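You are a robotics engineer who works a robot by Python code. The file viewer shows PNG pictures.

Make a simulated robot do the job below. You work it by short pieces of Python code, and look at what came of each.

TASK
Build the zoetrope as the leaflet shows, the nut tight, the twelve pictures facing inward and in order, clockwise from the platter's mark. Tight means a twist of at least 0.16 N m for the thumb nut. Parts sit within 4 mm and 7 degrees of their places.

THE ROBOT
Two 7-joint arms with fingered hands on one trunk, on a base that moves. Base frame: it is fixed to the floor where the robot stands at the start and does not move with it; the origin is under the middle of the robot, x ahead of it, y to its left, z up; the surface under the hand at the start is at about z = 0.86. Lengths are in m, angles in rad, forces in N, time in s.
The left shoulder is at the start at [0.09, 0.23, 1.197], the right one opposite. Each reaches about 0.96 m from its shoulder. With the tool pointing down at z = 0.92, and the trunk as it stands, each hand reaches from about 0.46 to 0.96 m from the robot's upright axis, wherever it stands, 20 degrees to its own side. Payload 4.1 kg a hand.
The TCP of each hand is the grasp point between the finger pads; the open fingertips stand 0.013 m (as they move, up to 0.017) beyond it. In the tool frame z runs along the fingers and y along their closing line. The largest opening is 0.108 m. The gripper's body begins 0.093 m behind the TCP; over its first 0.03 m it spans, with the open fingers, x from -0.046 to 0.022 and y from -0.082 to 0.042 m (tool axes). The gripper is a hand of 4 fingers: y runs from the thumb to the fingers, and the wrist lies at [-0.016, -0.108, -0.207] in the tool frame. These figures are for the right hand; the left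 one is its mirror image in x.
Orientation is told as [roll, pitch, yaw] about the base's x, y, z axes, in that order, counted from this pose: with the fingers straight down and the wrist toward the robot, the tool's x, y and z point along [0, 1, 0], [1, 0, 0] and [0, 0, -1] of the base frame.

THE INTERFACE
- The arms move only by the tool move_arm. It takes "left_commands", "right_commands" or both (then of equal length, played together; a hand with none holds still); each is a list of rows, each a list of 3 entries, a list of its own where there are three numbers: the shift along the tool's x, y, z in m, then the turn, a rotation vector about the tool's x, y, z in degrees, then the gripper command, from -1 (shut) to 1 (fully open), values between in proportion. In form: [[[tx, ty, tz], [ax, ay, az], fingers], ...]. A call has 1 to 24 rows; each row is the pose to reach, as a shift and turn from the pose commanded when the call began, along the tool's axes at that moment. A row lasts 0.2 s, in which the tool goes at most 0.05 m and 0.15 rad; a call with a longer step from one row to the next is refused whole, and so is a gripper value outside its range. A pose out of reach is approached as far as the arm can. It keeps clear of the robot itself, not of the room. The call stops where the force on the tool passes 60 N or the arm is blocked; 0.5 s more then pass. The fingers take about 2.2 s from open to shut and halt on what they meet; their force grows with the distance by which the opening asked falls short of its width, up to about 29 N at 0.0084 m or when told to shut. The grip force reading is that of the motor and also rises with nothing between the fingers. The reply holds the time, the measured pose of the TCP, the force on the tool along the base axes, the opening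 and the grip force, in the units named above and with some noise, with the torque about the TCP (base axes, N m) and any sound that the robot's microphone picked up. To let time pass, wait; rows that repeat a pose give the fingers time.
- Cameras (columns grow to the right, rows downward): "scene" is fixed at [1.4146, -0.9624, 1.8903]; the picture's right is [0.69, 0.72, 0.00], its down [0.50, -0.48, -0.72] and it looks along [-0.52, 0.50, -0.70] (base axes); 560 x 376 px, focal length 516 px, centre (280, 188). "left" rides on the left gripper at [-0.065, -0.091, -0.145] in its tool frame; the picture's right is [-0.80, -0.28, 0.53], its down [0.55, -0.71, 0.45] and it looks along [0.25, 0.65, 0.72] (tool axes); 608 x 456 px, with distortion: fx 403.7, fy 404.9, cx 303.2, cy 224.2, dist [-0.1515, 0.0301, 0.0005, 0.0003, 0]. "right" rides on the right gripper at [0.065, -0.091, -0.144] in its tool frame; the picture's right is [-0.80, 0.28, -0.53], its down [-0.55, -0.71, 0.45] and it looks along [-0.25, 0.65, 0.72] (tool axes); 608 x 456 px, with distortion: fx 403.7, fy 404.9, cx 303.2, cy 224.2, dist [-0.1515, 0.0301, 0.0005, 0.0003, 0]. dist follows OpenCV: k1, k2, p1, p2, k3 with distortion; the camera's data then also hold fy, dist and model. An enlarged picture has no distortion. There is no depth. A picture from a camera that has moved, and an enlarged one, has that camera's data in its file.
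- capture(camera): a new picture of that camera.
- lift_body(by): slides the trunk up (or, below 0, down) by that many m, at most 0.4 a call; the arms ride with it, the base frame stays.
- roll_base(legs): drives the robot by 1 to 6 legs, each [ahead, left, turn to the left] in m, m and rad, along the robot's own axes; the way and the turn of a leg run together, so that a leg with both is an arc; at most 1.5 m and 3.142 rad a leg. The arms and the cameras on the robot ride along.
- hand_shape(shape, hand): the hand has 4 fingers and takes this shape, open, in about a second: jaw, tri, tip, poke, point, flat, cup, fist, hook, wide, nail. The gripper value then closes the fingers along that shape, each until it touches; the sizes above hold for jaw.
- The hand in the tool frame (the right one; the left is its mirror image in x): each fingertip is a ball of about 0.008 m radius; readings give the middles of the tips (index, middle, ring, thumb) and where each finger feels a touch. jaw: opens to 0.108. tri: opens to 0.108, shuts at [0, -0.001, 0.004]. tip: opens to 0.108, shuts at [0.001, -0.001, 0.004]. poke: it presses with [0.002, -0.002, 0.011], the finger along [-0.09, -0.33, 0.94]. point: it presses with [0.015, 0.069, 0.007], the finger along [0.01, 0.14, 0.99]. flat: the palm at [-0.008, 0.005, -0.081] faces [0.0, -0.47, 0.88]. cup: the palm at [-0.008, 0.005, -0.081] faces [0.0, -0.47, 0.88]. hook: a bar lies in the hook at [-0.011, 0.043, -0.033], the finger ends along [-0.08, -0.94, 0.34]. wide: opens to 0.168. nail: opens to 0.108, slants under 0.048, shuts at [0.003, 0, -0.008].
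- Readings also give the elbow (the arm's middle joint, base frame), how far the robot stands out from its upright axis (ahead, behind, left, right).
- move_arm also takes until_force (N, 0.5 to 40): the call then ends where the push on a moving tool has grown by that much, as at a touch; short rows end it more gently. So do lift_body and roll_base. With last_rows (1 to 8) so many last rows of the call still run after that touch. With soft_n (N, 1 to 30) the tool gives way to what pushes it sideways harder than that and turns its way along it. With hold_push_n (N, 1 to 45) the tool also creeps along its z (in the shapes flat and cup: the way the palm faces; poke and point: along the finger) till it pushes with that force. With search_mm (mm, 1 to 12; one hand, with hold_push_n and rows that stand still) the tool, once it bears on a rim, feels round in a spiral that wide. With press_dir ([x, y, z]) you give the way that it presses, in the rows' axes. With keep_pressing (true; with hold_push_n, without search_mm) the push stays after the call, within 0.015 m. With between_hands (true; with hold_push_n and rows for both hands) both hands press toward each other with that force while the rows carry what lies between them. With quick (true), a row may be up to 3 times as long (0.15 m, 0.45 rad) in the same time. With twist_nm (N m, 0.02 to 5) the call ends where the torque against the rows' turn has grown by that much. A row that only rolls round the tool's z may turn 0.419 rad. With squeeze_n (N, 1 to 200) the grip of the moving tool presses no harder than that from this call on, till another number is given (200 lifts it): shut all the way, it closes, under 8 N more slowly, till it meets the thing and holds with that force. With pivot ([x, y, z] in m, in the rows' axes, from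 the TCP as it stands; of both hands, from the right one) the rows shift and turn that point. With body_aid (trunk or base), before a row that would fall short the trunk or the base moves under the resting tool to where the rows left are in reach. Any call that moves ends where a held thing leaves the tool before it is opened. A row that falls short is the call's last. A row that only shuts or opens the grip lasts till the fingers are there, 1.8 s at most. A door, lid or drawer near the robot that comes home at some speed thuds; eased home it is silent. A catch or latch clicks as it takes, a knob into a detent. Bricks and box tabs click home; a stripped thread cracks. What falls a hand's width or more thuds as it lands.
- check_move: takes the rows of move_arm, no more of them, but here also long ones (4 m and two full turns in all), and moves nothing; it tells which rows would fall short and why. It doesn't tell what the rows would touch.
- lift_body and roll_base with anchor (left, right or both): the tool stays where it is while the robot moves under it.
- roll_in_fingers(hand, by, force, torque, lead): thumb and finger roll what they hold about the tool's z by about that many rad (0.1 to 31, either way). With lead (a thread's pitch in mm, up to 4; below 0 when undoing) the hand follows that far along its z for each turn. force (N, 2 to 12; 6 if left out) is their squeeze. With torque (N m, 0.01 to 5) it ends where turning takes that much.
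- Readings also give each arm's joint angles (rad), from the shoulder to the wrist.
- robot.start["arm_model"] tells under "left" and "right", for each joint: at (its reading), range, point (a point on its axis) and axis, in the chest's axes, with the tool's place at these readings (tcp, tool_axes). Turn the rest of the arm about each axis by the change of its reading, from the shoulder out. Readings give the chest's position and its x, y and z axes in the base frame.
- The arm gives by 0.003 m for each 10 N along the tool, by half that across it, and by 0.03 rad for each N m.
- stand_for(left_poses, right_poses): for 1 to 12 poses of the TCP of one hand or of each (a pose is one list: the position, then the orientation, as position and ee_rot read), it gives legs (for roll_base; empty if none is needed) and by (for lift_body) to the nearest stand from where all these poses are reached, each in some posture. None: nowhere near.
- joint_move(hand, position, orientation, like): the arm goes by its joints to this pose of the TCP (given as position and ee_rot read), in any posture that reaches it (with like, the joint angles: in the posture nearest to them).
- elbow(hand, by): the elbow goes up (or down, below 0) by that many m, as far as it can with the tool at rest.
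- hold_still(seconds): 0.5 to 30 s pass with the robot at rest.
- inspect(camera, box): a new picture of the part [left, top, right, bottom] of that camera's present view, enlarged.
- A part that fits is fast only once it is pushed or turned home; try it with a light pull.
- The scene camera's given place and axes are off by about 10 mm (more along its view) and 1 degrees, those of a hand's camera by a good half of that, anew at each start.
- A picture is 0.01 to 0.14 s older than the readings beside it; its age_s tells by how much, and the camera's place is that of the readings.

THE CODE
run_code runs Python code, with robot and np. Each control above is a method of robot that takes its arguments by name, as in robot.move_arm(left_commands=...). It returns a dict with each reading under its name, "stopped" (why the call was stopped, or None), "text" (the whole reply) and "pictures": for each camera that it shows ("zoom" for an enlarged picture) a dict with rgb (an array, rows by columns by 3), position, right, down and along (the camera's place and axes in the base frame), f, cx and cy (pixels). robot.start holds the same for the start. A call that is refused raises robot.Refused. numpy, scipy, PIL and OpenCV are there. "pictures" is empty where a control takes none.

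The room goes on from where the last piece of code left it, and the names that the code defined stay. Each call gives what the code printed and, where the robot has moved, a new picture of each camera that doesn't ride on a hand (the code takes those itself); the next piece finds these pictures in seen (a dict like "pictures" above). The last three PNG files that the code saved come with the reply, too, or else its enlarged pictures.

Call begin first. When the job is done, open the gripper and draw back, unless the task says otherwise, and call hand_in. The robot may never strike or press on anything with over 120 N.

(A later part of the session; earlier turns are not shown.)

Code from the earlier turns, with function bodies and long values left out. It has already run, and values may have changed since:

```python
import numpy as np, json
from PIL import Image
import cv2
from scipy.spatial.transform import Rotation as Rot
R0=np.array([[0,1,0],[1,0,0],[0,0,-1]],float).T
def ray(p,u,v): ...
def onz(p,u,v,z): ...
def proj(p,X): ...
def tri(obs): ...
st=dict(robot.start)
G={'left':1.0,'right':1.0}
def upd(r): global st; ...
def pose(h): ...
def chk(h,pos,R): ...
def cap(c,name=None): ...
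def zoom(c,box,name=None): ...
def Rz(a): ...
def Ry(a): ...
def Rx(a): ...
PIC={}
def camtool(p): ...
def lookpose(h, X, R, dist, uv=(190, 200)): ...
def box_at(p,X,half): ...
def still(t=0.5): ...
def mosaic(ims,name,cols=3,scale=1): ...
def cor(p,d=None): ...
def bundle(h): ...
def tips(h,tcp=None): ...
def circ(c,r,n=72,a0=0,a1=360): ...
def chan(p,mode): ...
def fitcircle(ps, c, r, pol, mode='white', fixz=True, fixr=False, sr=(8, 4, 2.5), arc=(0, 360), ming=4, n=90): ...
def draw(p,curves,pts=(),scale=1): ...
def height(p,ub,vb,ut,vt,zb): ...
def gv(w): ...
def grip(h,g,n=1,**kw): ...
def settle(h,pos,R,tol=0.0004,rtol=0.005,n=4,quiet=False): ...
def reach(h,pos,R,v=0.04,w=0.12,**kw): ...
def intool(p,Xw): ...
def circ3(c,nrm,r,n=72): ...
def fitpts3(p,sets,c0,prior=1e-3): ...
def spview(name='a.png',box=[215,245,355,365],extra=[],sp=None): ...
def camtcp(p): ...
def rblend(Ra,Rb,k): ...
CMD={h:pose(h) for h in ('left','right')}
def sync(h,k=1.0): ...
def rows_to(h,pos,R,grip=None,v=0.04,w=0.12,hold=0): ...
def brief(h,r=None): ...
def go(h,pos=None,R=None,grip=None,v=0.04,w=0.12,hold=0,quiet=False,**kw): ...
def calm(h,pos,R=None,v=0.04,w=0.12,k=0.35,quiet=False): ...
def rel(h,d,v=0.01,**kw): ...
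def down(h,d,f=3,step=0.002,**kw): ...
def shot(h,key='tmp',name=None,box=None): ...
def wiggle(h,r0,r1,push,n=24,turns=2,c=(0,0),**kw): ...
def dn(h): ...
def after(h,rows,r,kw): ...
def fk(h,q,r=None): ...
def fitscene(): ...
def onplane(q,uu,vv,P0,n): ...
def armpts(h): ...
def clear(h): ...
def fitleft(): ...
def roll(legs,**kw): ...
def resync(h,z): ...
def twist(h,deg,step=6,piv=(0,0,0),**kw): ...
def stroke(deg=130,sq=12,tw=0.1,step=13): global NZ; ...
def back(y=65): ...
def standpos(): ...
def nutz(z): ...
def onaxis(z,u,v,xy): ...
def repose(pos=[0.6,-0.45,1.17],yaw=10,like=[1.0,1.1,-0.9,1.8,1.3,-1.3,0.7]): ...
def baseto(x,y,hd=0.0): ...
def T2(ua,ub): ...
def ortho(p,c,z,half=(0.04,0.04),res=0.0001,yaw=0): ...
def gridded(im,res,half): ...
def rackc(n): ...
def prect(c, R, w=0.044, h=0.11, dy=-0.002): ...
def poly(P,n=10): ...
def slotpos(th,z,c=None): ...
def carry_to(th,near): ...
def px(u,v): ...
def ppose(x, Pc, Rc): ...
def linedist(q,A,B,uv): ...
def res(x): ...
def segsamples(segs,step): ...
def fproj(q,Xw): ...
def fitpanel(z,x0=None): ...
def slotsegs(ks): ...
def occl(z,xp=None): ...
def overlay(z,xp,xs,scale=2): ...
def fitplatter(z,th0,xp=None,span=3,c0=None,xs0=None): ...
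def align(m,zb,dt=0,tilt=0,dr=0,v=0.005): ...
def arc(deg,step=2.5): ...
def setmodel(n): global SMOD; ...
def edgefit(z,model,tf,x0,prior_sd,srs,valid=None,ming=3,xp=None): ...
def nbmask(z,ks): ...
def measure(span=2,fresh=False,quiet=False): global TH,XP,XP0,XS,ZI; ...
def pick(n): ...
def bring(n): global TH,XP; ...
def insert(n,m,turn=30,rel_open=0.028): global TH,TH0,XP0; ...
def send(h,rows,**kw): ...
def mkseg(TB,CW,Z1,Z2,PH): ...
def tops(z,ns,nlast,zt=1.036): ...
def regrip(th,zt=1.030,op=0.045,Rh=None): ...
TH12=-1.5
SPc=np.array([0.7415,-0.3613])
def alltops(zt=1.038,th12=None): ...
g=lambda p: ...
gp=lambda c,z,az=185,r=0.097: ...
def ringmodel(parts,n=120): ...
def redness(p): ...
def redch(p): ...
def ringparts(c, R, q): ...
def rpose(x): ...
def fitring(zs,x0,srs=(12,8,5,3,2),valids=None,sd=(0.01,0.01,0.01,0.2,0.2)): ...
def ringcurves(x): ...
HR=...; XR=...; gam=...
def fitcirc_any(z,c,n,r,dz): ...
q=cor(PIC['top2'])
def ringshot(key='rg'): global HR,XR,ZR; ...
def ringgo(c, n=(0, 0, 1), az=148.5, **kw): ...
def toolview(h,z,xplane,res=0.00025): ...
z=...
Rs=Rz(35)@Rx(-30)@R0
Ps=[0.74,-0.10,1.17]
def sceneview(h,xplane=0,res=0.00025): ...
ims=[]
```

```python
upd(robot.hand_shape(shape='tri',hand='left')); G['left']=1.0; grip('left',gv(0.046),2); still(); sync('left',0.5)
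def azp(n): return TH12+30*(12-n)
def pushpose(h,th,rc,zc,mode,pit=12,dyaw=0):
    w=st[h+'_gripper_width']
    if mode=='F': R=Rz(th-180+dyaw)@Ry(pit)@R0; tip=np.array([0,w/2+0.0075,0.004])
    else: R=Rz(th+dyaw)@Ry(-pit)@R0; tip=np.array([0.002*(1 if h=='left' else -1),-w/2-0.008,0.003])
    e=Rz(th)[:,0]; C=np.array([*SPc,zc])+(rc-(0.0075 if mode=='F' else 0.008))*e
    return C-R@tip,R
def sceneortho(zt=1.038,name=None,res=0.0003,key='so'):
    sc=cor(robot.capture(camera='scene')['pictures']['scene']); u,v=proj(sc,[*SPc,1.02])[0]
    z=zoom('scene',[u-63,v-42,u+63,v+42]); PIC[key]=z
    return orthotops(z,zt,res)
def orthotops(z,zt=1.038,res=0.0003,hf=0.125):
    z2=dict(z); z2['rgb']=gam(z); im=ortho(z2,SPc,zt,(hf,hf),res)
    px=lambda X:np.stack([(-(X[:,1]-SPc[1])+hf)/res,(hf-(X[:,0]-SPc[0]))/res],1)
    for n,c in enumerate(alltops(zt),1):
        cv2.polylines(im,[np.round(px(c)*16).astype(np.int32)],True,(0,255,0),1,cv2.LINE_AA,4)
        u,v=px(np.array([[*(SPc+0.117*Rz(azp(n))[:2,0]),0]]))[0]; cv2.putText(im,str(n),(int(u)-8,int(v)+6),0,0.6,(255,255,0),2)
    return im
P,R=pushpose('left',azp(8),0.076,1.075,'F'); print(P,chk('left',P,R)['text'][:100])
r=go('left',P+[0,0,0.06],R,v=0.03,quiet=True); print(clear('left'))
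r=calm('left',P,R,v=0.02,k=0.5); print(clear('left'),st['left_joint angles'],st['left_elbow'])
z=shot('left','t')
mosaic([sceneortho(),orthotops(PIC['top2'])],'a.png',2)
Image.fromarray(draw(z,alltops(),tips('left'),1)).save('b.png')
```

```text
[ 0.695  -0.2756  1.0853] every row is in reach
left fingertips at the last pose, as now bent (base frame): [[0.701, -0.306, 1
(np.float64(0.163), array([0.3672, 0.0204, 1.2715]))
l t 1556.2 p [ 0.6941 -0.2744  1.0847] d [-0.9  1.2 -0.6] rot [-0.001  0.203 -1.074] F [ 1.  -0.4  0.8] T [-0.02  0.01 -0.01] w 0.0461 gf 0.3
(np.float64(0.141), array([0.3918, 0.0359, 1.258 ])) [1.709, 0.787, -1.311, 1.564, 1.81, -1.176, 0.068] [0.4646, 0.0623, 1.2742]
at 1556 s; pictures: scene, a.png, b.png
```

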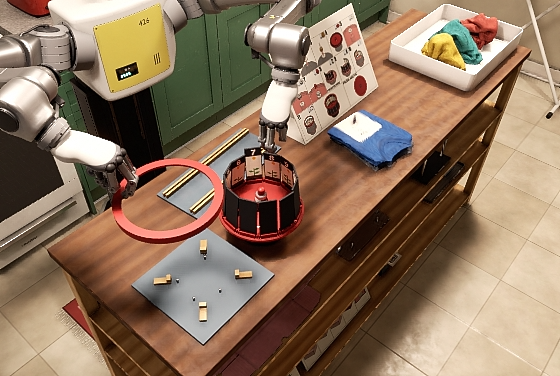

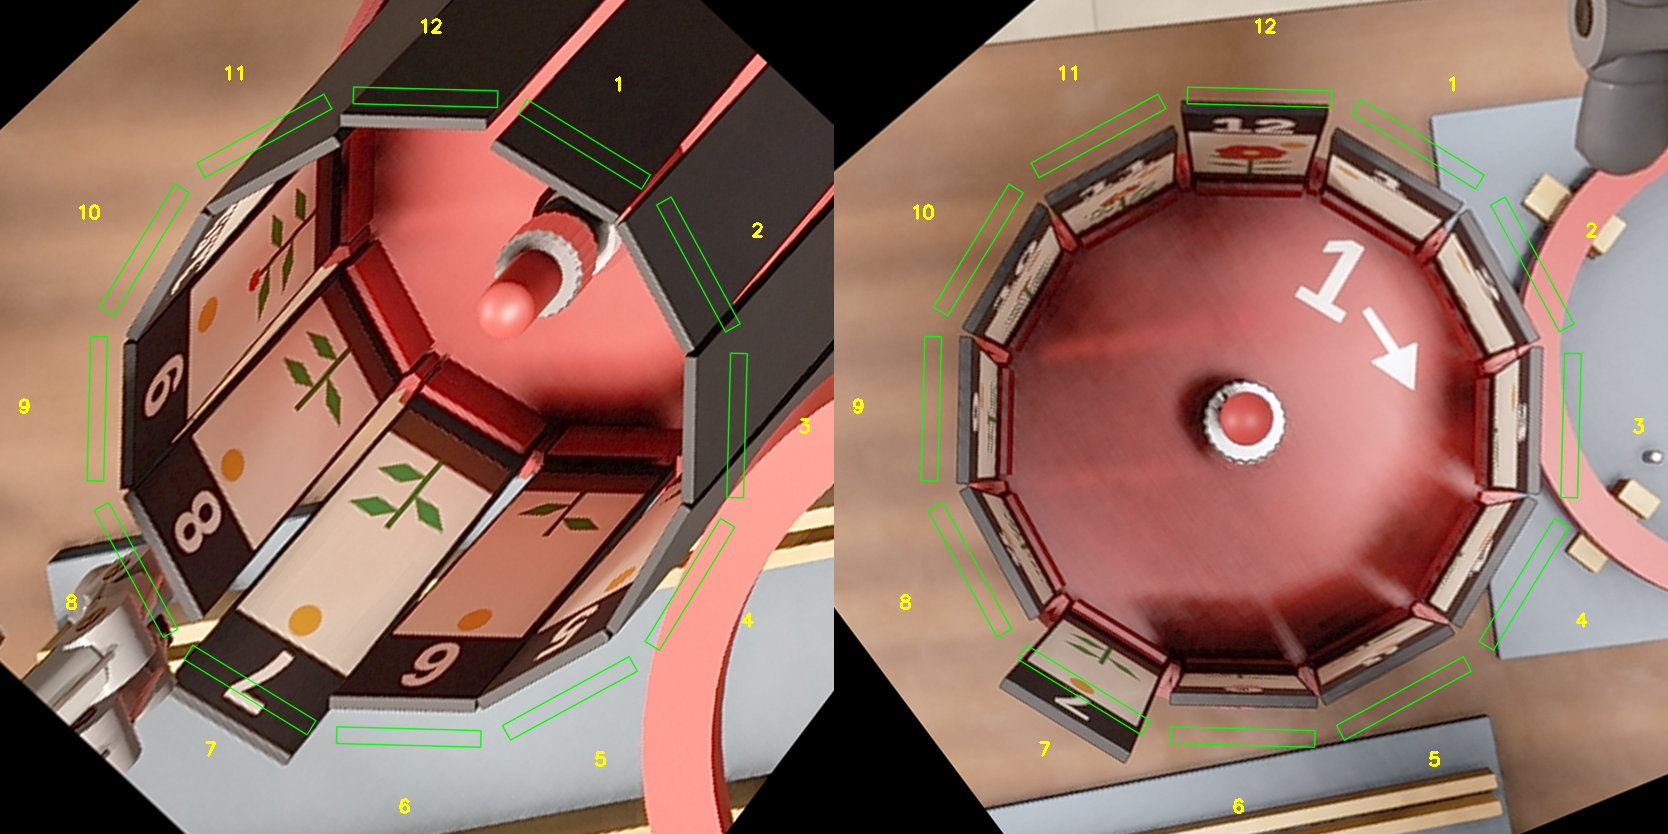

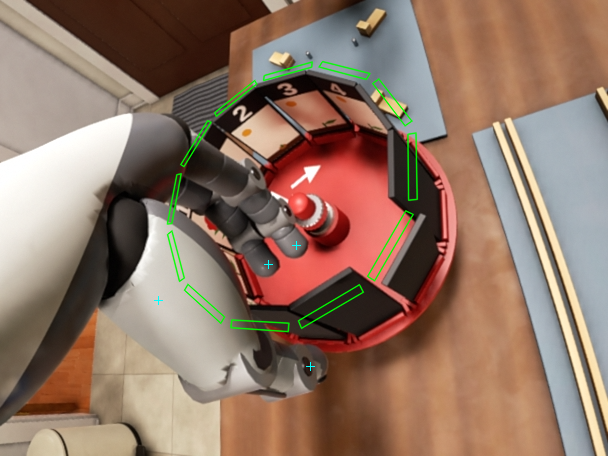

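```python
th=azp(8)
P,R=pushpose('left',th,0.076,1.016,'F'); r=go('left',P,R,v=0.008,until_force=3,hold=1); still(); sync('left',0.4)
P,R=pushpose('left',th,0.0945,1.016,'F'); r=go('left',P,R,v=0.002,until_force=3,hold=2); still()
i1=sceneortho(1.040); z=shot('left','t')
P,R=pushpose('left',th,0.078,1.016,'F'); r=go('left',P,R,v=0.004,hold=1)
P,R=pushpose('left',th,0.078,1.075,'F'); r=go('left',P,R,v=0.015,hold=1)
i2=sceneortho(1.040); still(5); i3=sceneortho(1.040); still(10); i4=sceneortho(1.040)
mosaic([i1,i2,i3,i4],'a.png',2,0.8); print(clear('left'))
Image.fromarray(draw(z,alltops(),[],1)).save('b.png')
```

```text
l t 1559.2 p [ 0.6948 -0.2768  1.0281] d [-0.2 -1.2  1.8] rot [-0.001  0.207 -1.074] F [ 0.6 -0.9 -0.6] T [-0.01  0.04 -0.03] w 0.0461 gf 0.1
l t 1562.6 p [ 0.6869 -0.2596  1.0273] d [ 0.8 -0.3  1. ] rot [-0.001  0.212 -1.075] F [-0.2 -0.5  0.1] T [-0.01  0.04  0.03] w 0.0461 gf 0.1
l t 1564.8 p [ 0.6962 -0.2756  1.0262] d [ 2.2 -1.8 -0.1] rot [-0.001  0.212 -1.075] F [-0.2 -1.  -0.4] T [0.01 0.03 0.02] w 0.0461 gf 0.1
l t 1566.3 p [ 0.6961 -0.2751  1.0853] d [ 2.1 -1.3  0. ] rot [-0.001  0.212 -1.075] F [-0.4  0.5  0.1] T [ 0.01 -0.02  0.01] w 0.0461 gf 0.2
(np.float64(0.139), array([0.3939, 0.0341, 1.2562]))
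at 1581 s; pictures: scene, a.png, b.png
```

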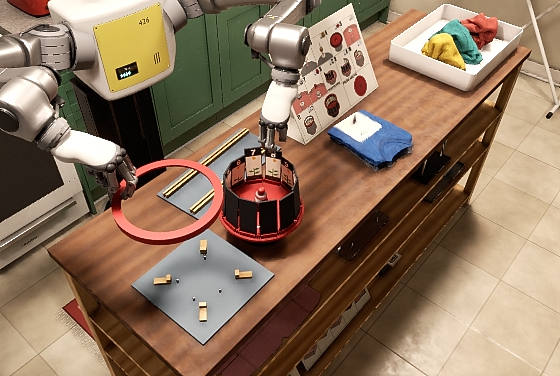

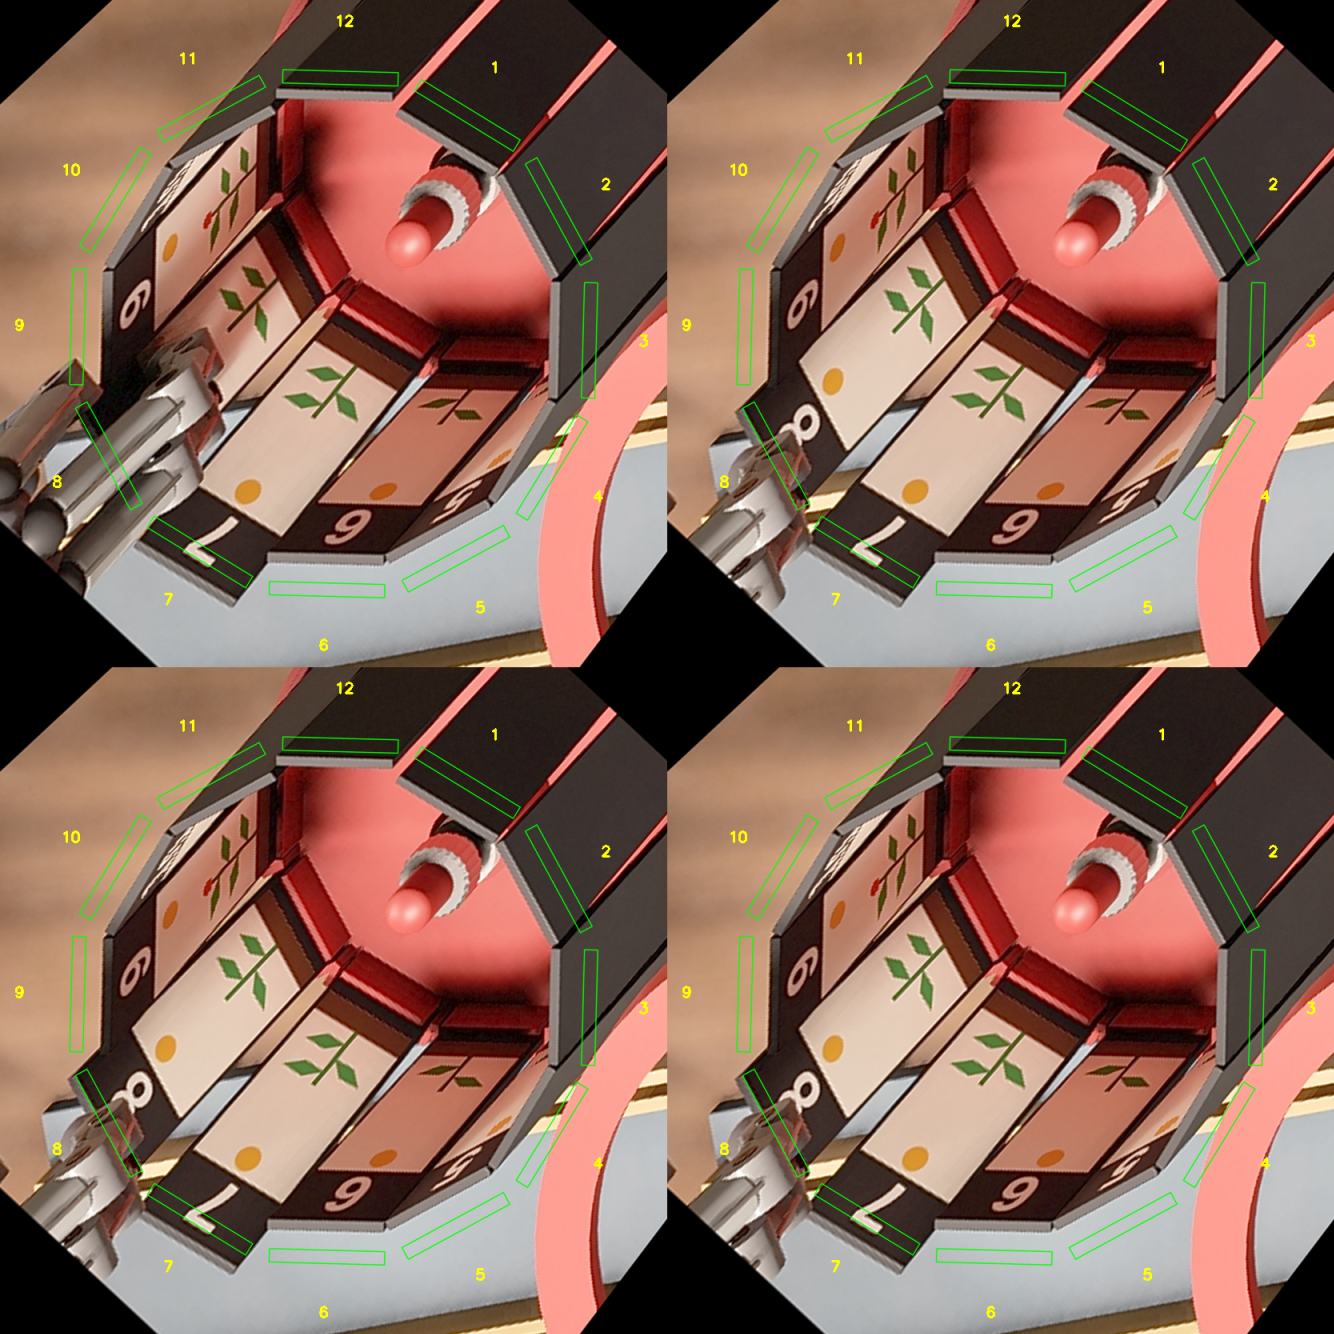

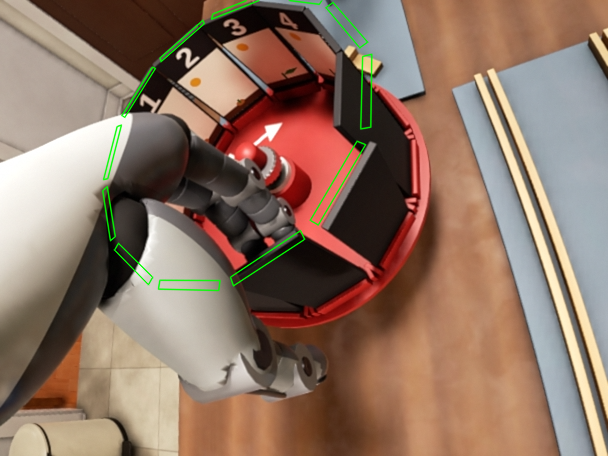

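```python
rel('left',[0,0,0.07],v=0.02,quiet=True)
baseto(0.025,-0.48)
print(pose('right')[0],pose('left')[0],clear('left'))
def nudge(n,mode,rc=0.0930,dyaw=0,h='left',inward=False,pit=8,r0=0.076,zc=1.018):
    th=azp(n); P0=CMD[h][0]
    if P0[2]<1.07: go(h,[P0[0],P0[1],1.08],None,v=0.015,quiet=True)
    if inward:
        # the other digit pushes from outside; rc is the outer face's radius
        w=st[h+'_gripper_width']; e=Rz(th)[:,0]
        R=Rz(th-180+dyaw)@Ry(-pit)@R0 if mode=='T' else Rz(th+dyaw)@Ry(pit)@R0
        tip=np.array([0.002*(1 if h=='left' else -1),-w/2-0.008,0.003]) if mode=='T' else np.array([0,w/2+0.0075,0.004])
        pp=lambda r_,z_:(np.array([*SPc,z_])+(r_+0.008)*e-R@tip,R)
    else: pp=lambda r_,z_:pushpose(h,th,r_,z_,mode,pit,dyaw)
    P,R=pp(r0,1.075); c=chk(h,pp(rc,zc)[0],R); assert 'every row is in reach' in c['text'],c['text']
    r=go(h,P,R,v=0.025,w=0.1,hold=2,quiet=True); assert not r['stopped'] and 'short' not in r['text']; still(); sync(h,0.5)
    r=go(h,pp(r0,zc)[0],R,v=0.006,until_force=3,hold=1,quiet=True); assert not r['stopped']; still(); sync(h,0.4)
    rm=rc+(0.005 if inward else -0.005)
    r=go(h,pp(rm,zc)[0],R,v=0.002,hold=1,quiet=True); still(); sync(h,0.6)
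    r=go(h,pp(rc,zc)[0],R,v=0.0008,hold=3,quiet=True); still(); e_=(pose(h)[0]-pp(rc,zc)[0])@Rz(th)[:,0]
    print(n,'radial err mm',round(e_*1000,1),'F',st[h+'_contact_force'],'clear',clear('left')[0],'q',st[h+'_joint angles'])
    rb=r0+(-0.006 if inward else 0.004)
    r=go(h,pp(rb,zc)[0],R,v=0.003,quiet=True)
    r=go(h,pp(rb,1.075)[0],R,v=0.012,quiet=True)
nudge(9,'F')
nudge(7,'T',rc=0.0975,inward=True,r0=0.119)
nudge(6,'F'); nudge(5,'F')
rel('left',[0,0,0.05],v=0.02,hold=1,quiet=True)
Image.fromarray(sceneortho(1.040)).save('a.png')
```

```text
None [0.0231, -0.4821, 0.002]
[ 0.6903 -0.8603  1.1671] [ 0.6933 -0.4554  1.1551] (np.float64(0.195), array([ 0.4058, -0.1525,  1.2894]))
9 radial err mm -0.5 F [-0.5, -0.1, -0.4] clear 0.085 q [1.466, 0.876, -1.112, 1.14, 2.019, -1.478, -1.009]
7 radial err mm -0.9 F [-0.9, -0.2, 0.9] clear 0.079 q [1.374, 1.197, -1.306, 2.075, 1.089, -0.853, 0.852]
6 radial err mm 0.0 F [0.6, 0.0, 0.2] clear 0.124 q [1.574, 1.033, -1.395, 2.122, 1.227, -1.347, 1.463]
5 radial err mm 1.6 F [-0.2, 0.4, -0.2] clear 0.147 q [1.672, 0.799, -1.445, 1.983, 1.297, -1.607, 2.023]
at 1650 s; pictures: scene, a.png
```

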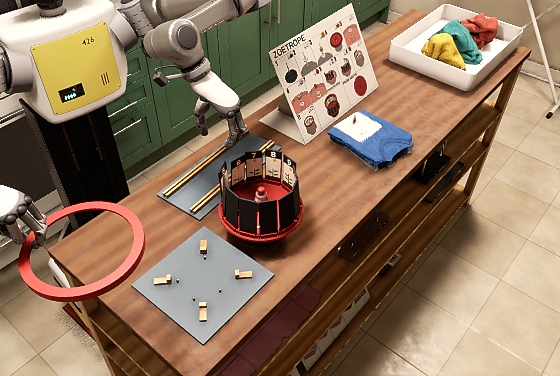

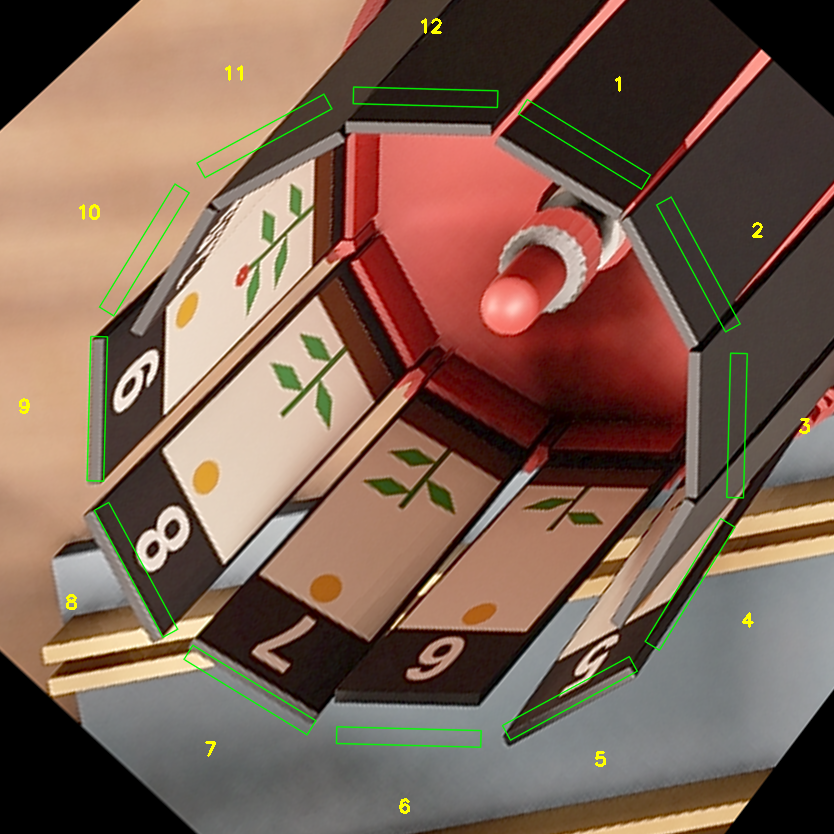

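```python
def nudge(n,mode,rc=0.0935,dyaw=0,h='left',inward=False,pit=8,r0=0.076,zc=1.020,look=False):
    th=azp(n); P0=CMD[h][0]; t0=st['time']
    if P0[2]<1.07: go(h,[P0[0],P0[1],1.08],None,v=0.015,quiet=True)
    if inward:
        w=st[h+'_gripper_width']; e=Rz(th)[:,0]
        R=Rz(th-180+dyaw)@Ry(-pit)@R0 if mode=='T' else Rz(th+dyaw)@Ry(pit)@R0
        tip=np.array([0.002*(1 if h=='left' else -1),-w/2-0.008,0.003]) if mode=='T' else np.array([0,w/2+0.0075,0.004])
        pp=lambda r_,z_:(np.array([*SPc,z_])+(r_+0.008)*e-R@tip,R)
    else: pp=lambda r_,z_:pushpose(h,th,r_,z_,mode,pit,dyaw)
    P,R=pp(r0,1.068); c=chk(h,pp(rc,zc)[0],R); assert 'every row is in reach' in c['text'],c['text']
    r=go(h,P,R,v=0.025,w=0.12,hold=1,quiet=True); assert not r['stopped'] and 'short' not in r['text']
    if h=='left' and clear('left')[0]<0.10:
        upd(robot.elbow(hand='left',by=0.06)); print('  elbow up',clear('left')[0]); assert clear('left')[0]>0.09
    sync(h,0.4)
    r=go(h,pp(r0,zc)[0],R,v=0.012,quiet=True); assert not r['stopped']
    rm=rc+(0.005 if inward else -0.005)
    r=go(h,pp(rm,zc)[0],R,v=0.003,hold=2,quiet=True); sync(h,0.7)
    r=go(h,pp(rc,zc)[0],R,v=0.001,hold=3,quiet=True); e_=(pose(h)[0]-pp(rc,zc)[0])@Rz(th)[:,0]
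    if look: PIC['nd']=sceneortho(1.040)
    rb=r0+(-0.006 if inward else 0.004); cl=clear('left')[0]
    r=go(h,pp(rb,zc)[0],R,v=0.004,quiet=True)
    r=go(h,pp(rb,1.068)[0],R,v=0.016,quiet=True)
    print(n,'radial err mm',round(e_*1000,1),'clear',cl,'dt',round(st['time']-t0,1),'q',st[h+'_joint angles'])
nudge(10,'T',dyaw=-30); nudge(11,'T',dyaw=-20); nudge(12,'T',dyaw=-10); nudge(1,'T')
rel('left',[-0.05,0.05,0.08],v=0.03,quiet=True)
Image.fromarray(sceneortho(1.040)).save('a.png')
```

```text
10 radial err mm 0.7 clear 0.114 dt 10.9 q [1.662, 0.86, -1.539, 1.585, 1.019, -1.405, 1.656]
11 radial err mm 0.9 clear 0.112 dt 9.9 q [1.646, 0.84, -1.511, 1.504, 1.042, -1.155, 1.335]
12 radial err mm 0.9 clear 0.11 dt 9.3 q [1.635, 0.81, -1.478, 1.45, 1.161, -0.935, 0.991]
1 radial err mm -0.3 clear 0.115 dt 9.8 q [1.635, 0.785, -1.429, 1.419, 1.395, -0.806, 0.569]
at 1692 s; pictures: scene, a.png
```

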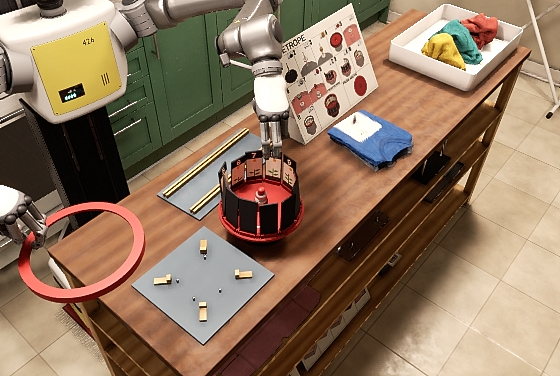

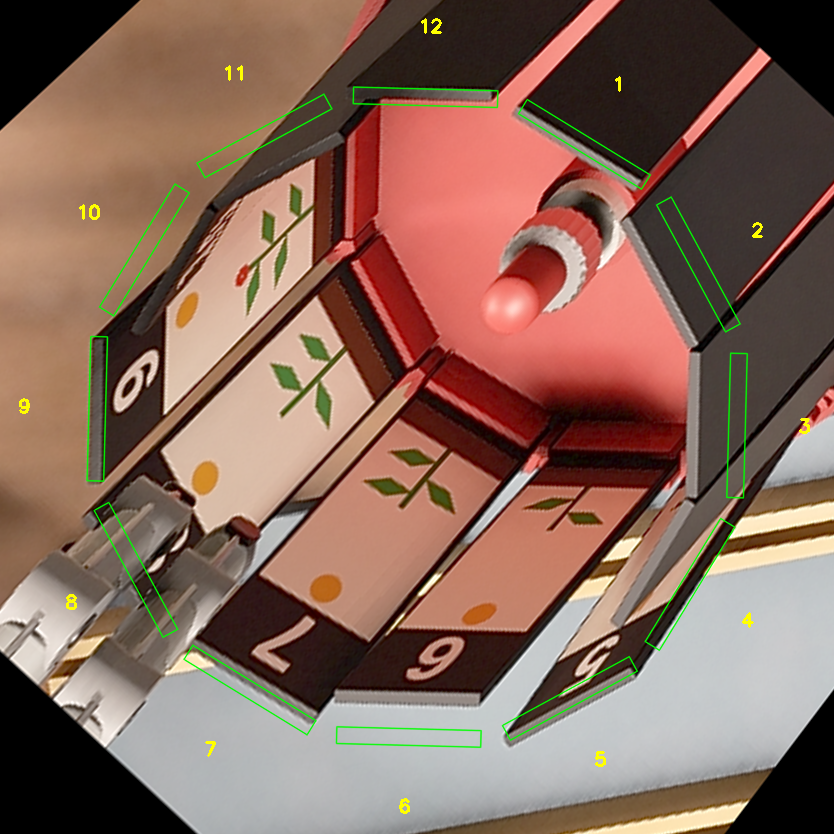

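```python
nudge(10,'T',rc=0.0950,dyaw=-30,look=True)
i2=sceneortho(1.040); still(3); i3=sceneortho(1.040)
mosaic([PIC['nd'][:500,:500],i2[:500,:500],i3[:500,:500]],'a.png',3)
```

```text
10 radial err mm 0.1 clear 0.123 dt 11.4 q [1.693, 0.857, -1.58, 1.58, 1.045, -1.391, 1.665]
at 1706 s; pictures: scene, a.png
```

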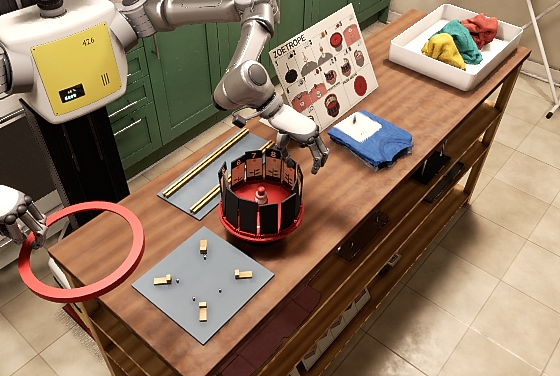

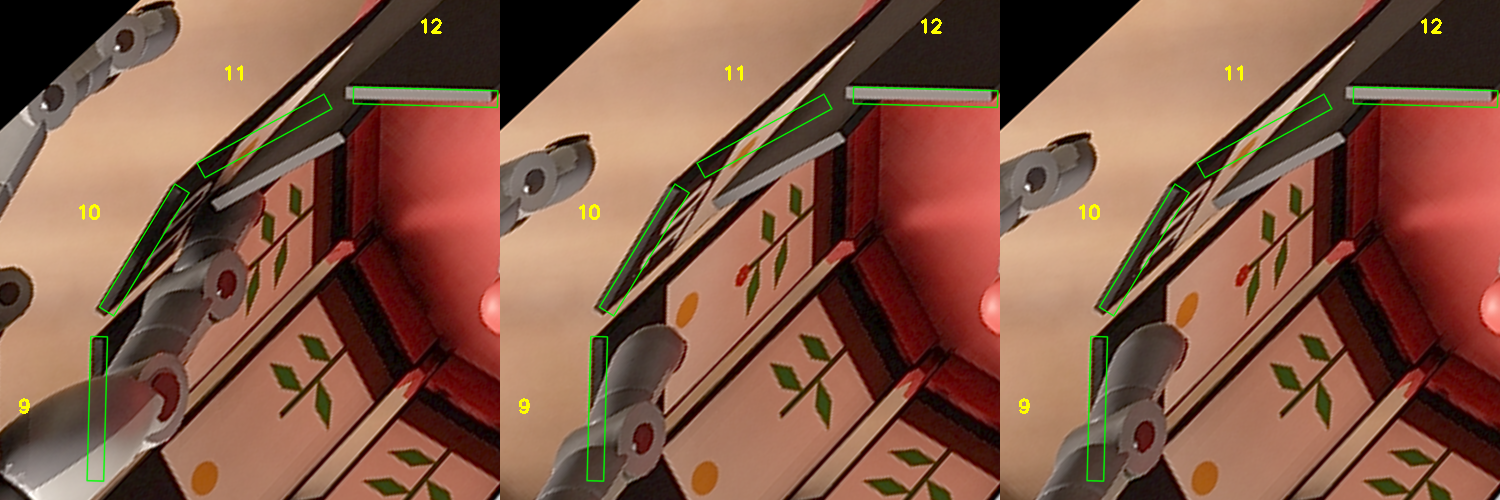

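```python
nudge(11,'T',rc=0.0950,dyaw=-20)
nudge(2,'T',rc=0.0945,dyaw=5); nudge(3,'T',rc=0.0945,dyaw=20); nudge(4,'T',rc=0.0950,dyaw=35)
nudge(6,'F',rc=0.0948)
rel('left',[0.0,0.08,0.10],v=0.03,quiet=True)
Image.fromarray(sceneortho(1.040)).save('a.png')
```

```text
11 radial err mm -0.9 clear 0.116 dt 9.6 q [1.672, 0.836, -1.562, 1.497, 1.063, -1.122, 1.356]
2 radial err mm -1.1 clear 0.115 dt 11.1 q [1.59, 0.757, -1.286, 1.36, 1.777, -0.846, -0.075]
3 radial err mm -1.1 clear 0.1 dt 9.4 q [1.569, 0.771, -1.197, 1.403, 1.939, -0.949, -0.342]
4 radial err mm -0.3 clear 0.081 dt 9.6 q [1.518, 0.799, -1.105, 1.44, 2.084, -1.096, -0.606]
6 radial err mm 0.3 clear 0.164 dt 12.0 q [1.794, 1.058, -1.543, 2.053, 1.382, -1.248, 1.403]
at 1760 s; pictures: scene, a.png
```

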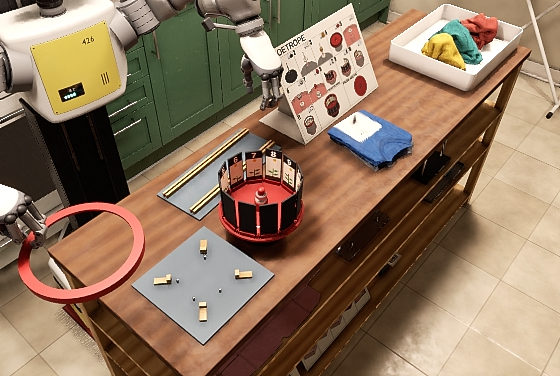

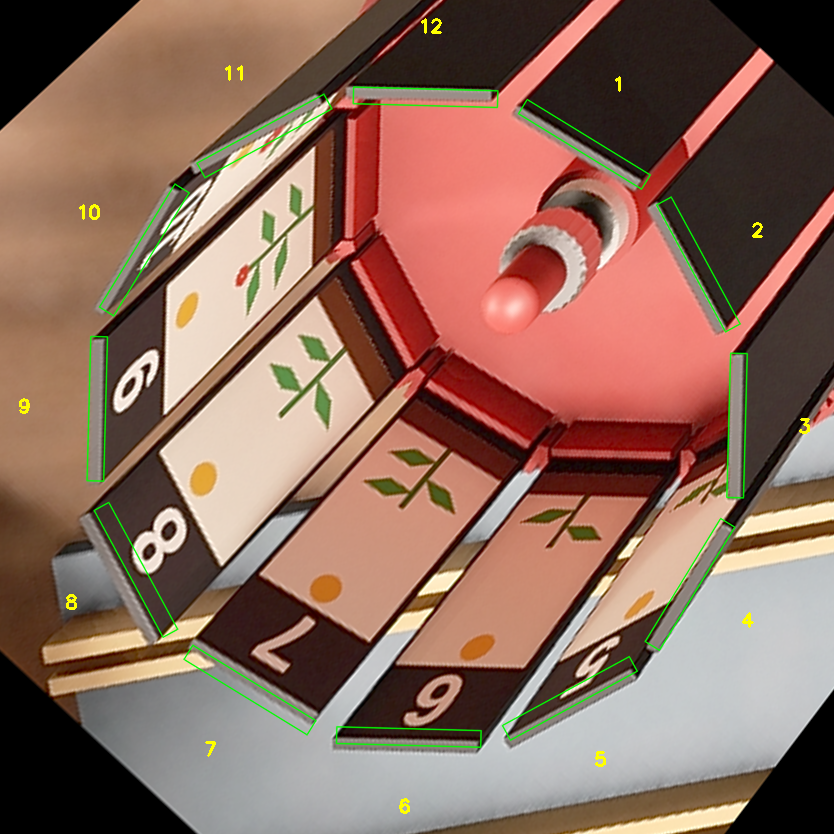

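```python
nudge(8,'T',rc=0.0990,inward=True,r0=0.118)
r=go('left',[0.66,-0.12,1.19],Rz(-45)@R0,v=0.035,quiet=True); print(clear('left'))
z=ringshot()
AZ=208.5
r=ringgo([0.75,-0.55,1.15],az=AZ,v=0.04,quiet=True)
r=ringgo([*SPc,1.12],az=AZ,v=0.03,hold=1); sync('right',0.5); print(st['right_joint angles'])
r=ringgo([*SPc,1.075],az=AZ,v=0.012,hold=2); still(); sync('right',0.5)
z=ringshot()
Image.fromarray(draw(z,ringcurves(XR)[:2]+alltops(1.040)+[circ([*SPc,0.934],0.109)],[[*SPc,1.003]],2)).save('a.png')
zl=shot('left','t'); i1=sceneortho(1.040)
mosaic([draw(zl,ringcurves(XR)+alltops(1.040),[],1),draw(PIC['so'],ringcurves(XR)+alltops(1.040),[],1)],'b.png',2)
```

```text
8 radial err mm 0.3 clear 0.11 dt 11.7 q [1.517, 1.216, -1.269, 1.726, 2.019, -0.864, -0.316]
(np.float64(0.224), array([0.3454, 0.0518, 1.33  ]))
ring c-SP [  29.  -439.5] z 1.1706 tilt [ 0.88 -0.34] (209, 208, 0.24) hand [ 3.4 98.5 15.3] [-0.013  0.167 -0.986]
r t 1777.2 p [ 0.6548 -0.408   1.1202] d [1.  0.9 1.5] rot [-0.02  -0.168  0.467] F [-0.8 -0.1 -0.6] T [-0.02  0.05  0.01] w 0.01 gf 24.5
[1.855, 0.745, -1.515, 1.946, 1.082, -1.049, 1.363]
r t 1778.9 p [ 0.6532 -0.4093  1.0742] d [-0.6 -0.4  0.5] rot [-0.009 -0.164  0.464] F [-0.4 -1.1  0.1] T [-0.01  0.05 -0.03] w 0.0099 gf 25.4
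ring c-SP [ 1.2 -1.2] z 1.0734 tilt [0.35 0.78] (184, 183, 0.23) hand [ 1.1 99.1 16.2] [-0.022  0.173 -0.985]
at 1779 s; pictures: scene, a.png, b.png
```

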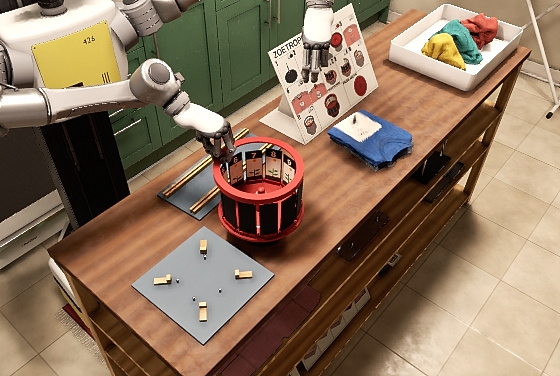

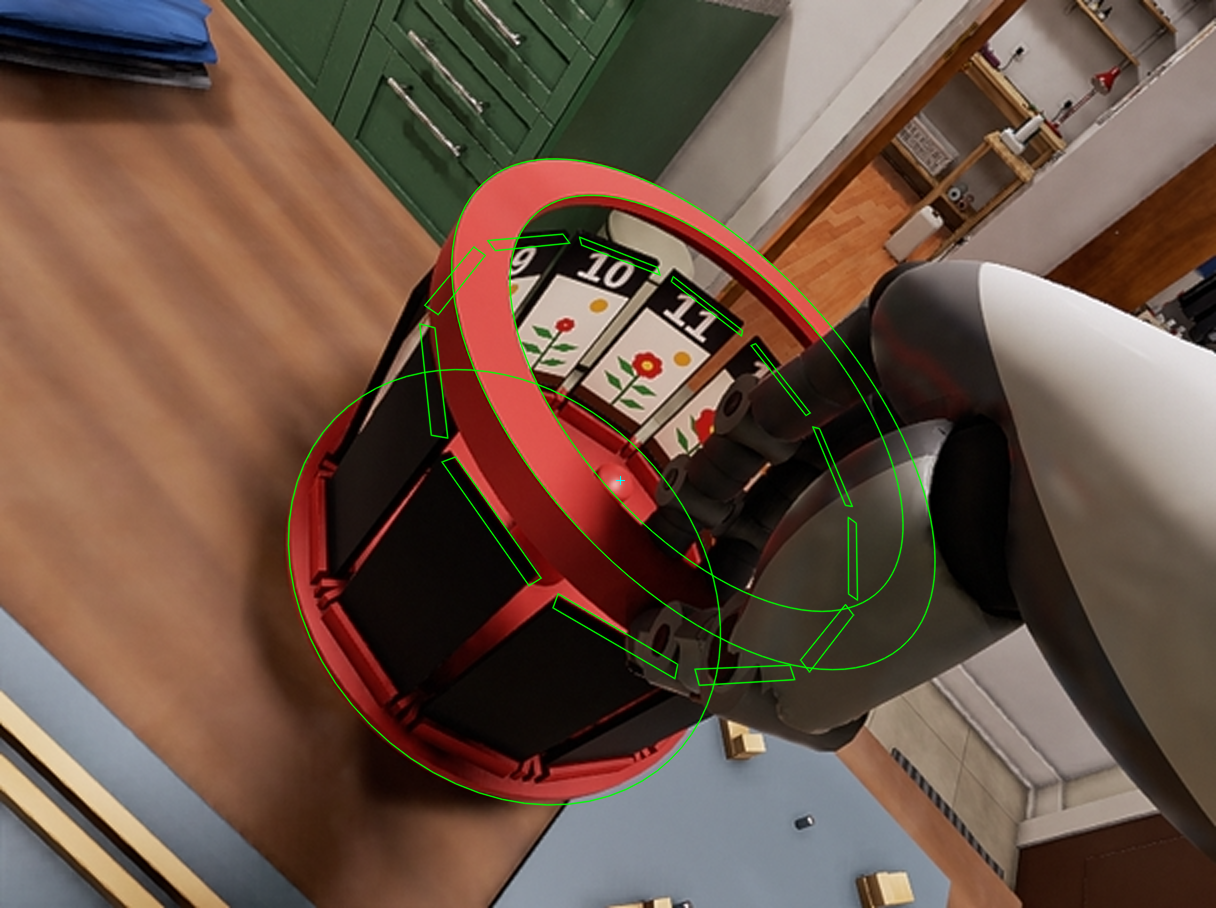

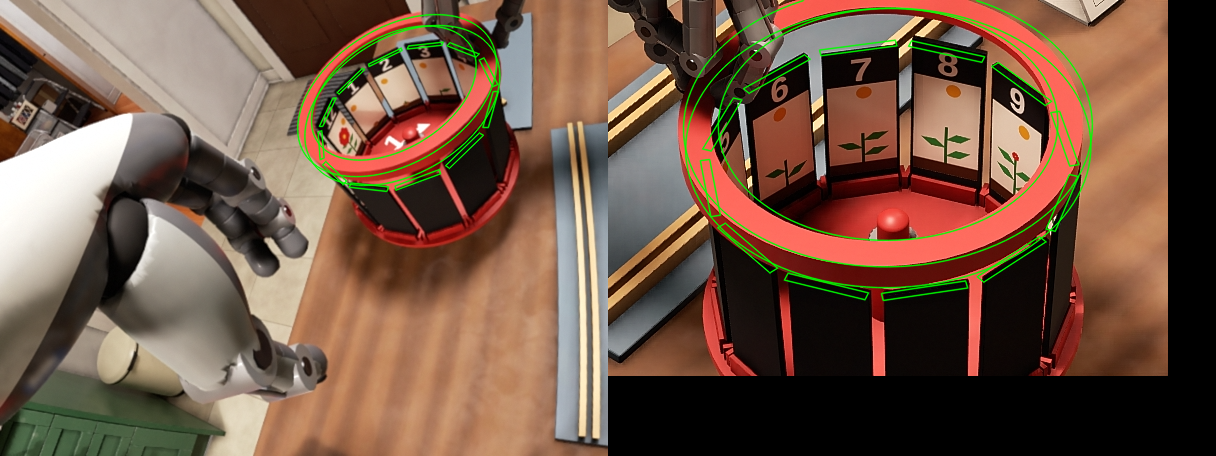

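```python
def views():
    zr=shot('right','vr',None,[20,10,440,440])
    pl=shot('left','t'); u,v=proj(cor(pl),[*SPc,1.01])[0]; zl=shot('left','vl',None,[max(u-140,0),max(v-125,0),min(u+140,608),max(v-125,0)+250])
    sc=cor(robot.capture(camera='scene')['pictures']['scene']); u,v=proj(sc,[*SPc,1.005])[0]; zs=zoom('scene',[u-84,v-56,u+84,v+56]); PIC['vs']=zs
    return zr,zl,zs
zr,zl,zs=views()
for nm,z_,va in (('right',zr,occl(zr)),('left',zl,None),('scene',zs,None)):
    x,e=fitring([z_],XR,srs=(10,8,5,3,2),valids=[va]); print(nm,((x[:2]-SPc)*1000).round(1),x[2].round(4),np.degrees(x[3:]).round(2),e)
    x,e=fitring([z_],XR,srs=(10,8,5,3,2),valids=[va],sd=(0.01,0.01,0.00001,0.2,0.2)); print('   zfix',((x[:2]-SPc)*1000).round(1),x[2].round(4),np.degrees(x[3:]).round(2),e)
x,e=fitring([zr,zl,zs],XR,srs=(10,8,5,3,2),valids=[occl(zr),None,None]); print('all',((x[:2]-SPc)*1000).round(1),x[2].round(4),np.degrees(x[3:]).round(2),e)
cv=ringcurves(x)+alltops(1.040)+[circ([*SPc,0.934],0.109)]
Image.fromarray(draw(zl,cv,[[*SPc,1.003]],2)).save('a.png'); Image.fromarray(draw(zs,cv,[[*SPc,1.003]],2)).save('b.png')
```

```text
right [ 1.2 -1.4] 1.0734 [0.44 0.79] (180, 174, 0.2)
   zfix [ 1.  -1.5] 1.0734 [0.52 0.82] (180, 176, 0.2)
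left [-0.4 -4. ] 1.0765 [0.38 0.82] (357, 337, 0.26)
   zfix [ 1.4 -6.6] 1.0734 [-0.15  0.29] (355, 245, 0.65)
scene [-6.7  0.4] 1.0674 [0.61 1.36] (373, 359, 0.26)
   zfix [-2.  -3.9] 1.0734 [0.13 1.09] (376, 330, 0.28)
all [-0. -5.] 1.0754 [0.17 0.67] (890, 694, 0.48)
at 1779 s; pictures: a.png, b.png
```

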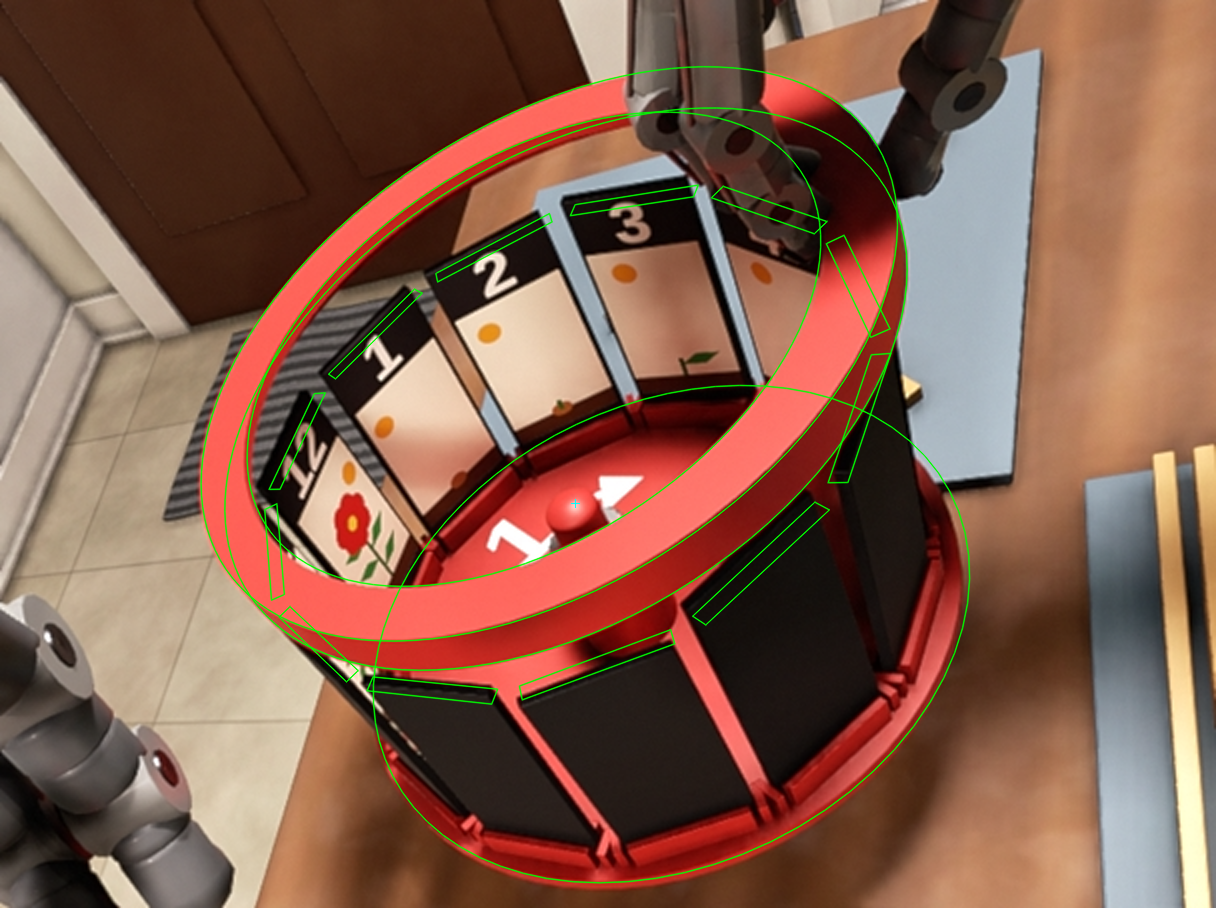

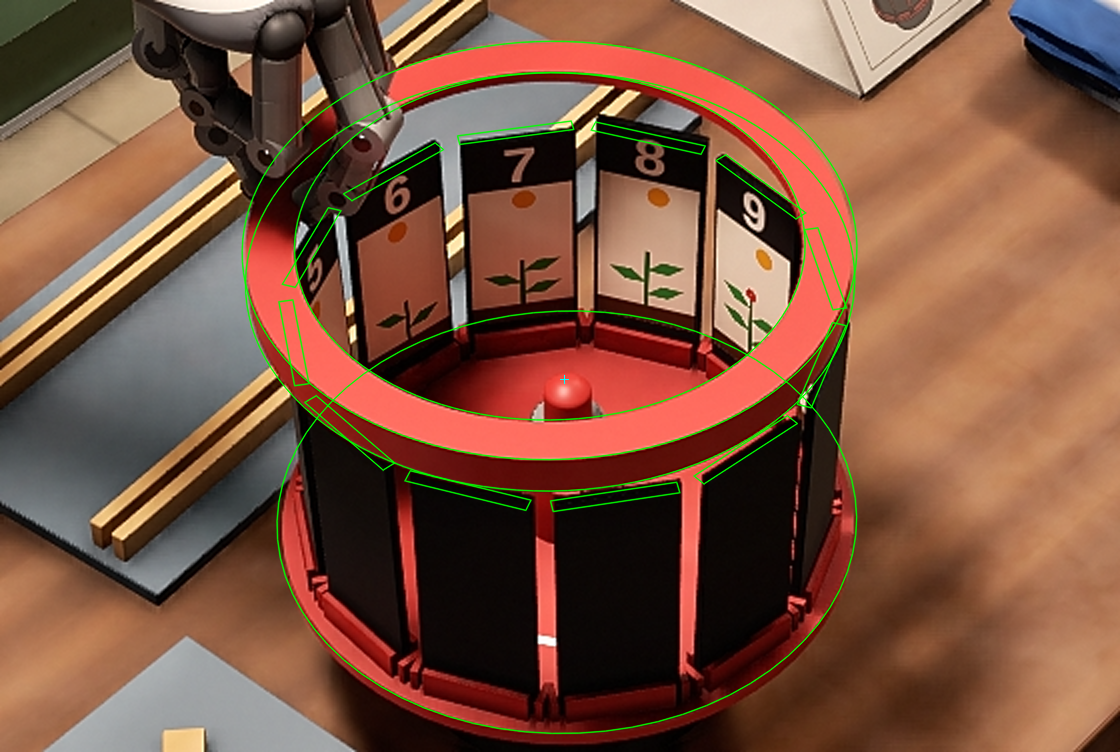

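```python
def ringrel(d,rv=(0,0),v=0.004,**kw):
    # shift the ring by d and turn it about its centre by rv (deg about x, y)
    P,R=CMD['right']; c=P+R@HR[0]; A=Rot.from_rotvec(np.radians([rv[0],rv[1],0])).as_matrix()
    return go('right',c+np.array(d)+A@(P-c),A@R,v=v,w=0.02,**kw)
r=ringrel([0.0044,0.0033,-0.012],(-0.35,-0.8),hold=3)
zr,zl,zs=views()
def fits(zr,zl,zs,x0):
    out=[]
    for nm,z_,va in (('right',zr,occl(zr)),('left',zl,None),('scene',zs,None)):
        x,e=fitring([z_],x0,srs=(12,8,5,3,2),valids=[va]); out.append(x); print(nm,((x[:2]-SPc)*1000).round(1),x[2].round(4),np.degrees(x[3:]).round(2),e)
    return out
xs_=fits(zr,zl,zs,[*SPc,1.0625,0,0])
for z_,x,nm in zip((zr,zl,zs),xs_,'abc'):
    z2=dict(z_); z2['rgb']=gam(z_)
    Image.fromarray(draw(z2,[circ([*SPc,0.934],0.109)],[[*SPc,1.003],[*SPc,0.995],x[:3],[*x[:2],1.003]],2)).save(nm+'.png')
```

```text
r t 1781.3 p [ 0.6588 -0.4065  1.0612] d [ 0.9 -0.7  0.2] rot [-0.025 -0.179  0.471] F [-0.4  0.4 -0.9] T [-0.04  0.02  0.03] w 0.01 gf 24.9
right [4.  0.9] 1.0649 [-0.01  0.12] (194, 189, 0.24)
left [ 4.9 -0. ] 1.0648 [-0.03 -0.13] (359, 329, 0.26)
scene [-0.9  4.1] 1.056 [0.12 0.43] (391, 375, 0.27)
at 1781 s; pictures: scene, a.png, b.png, c.png
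```

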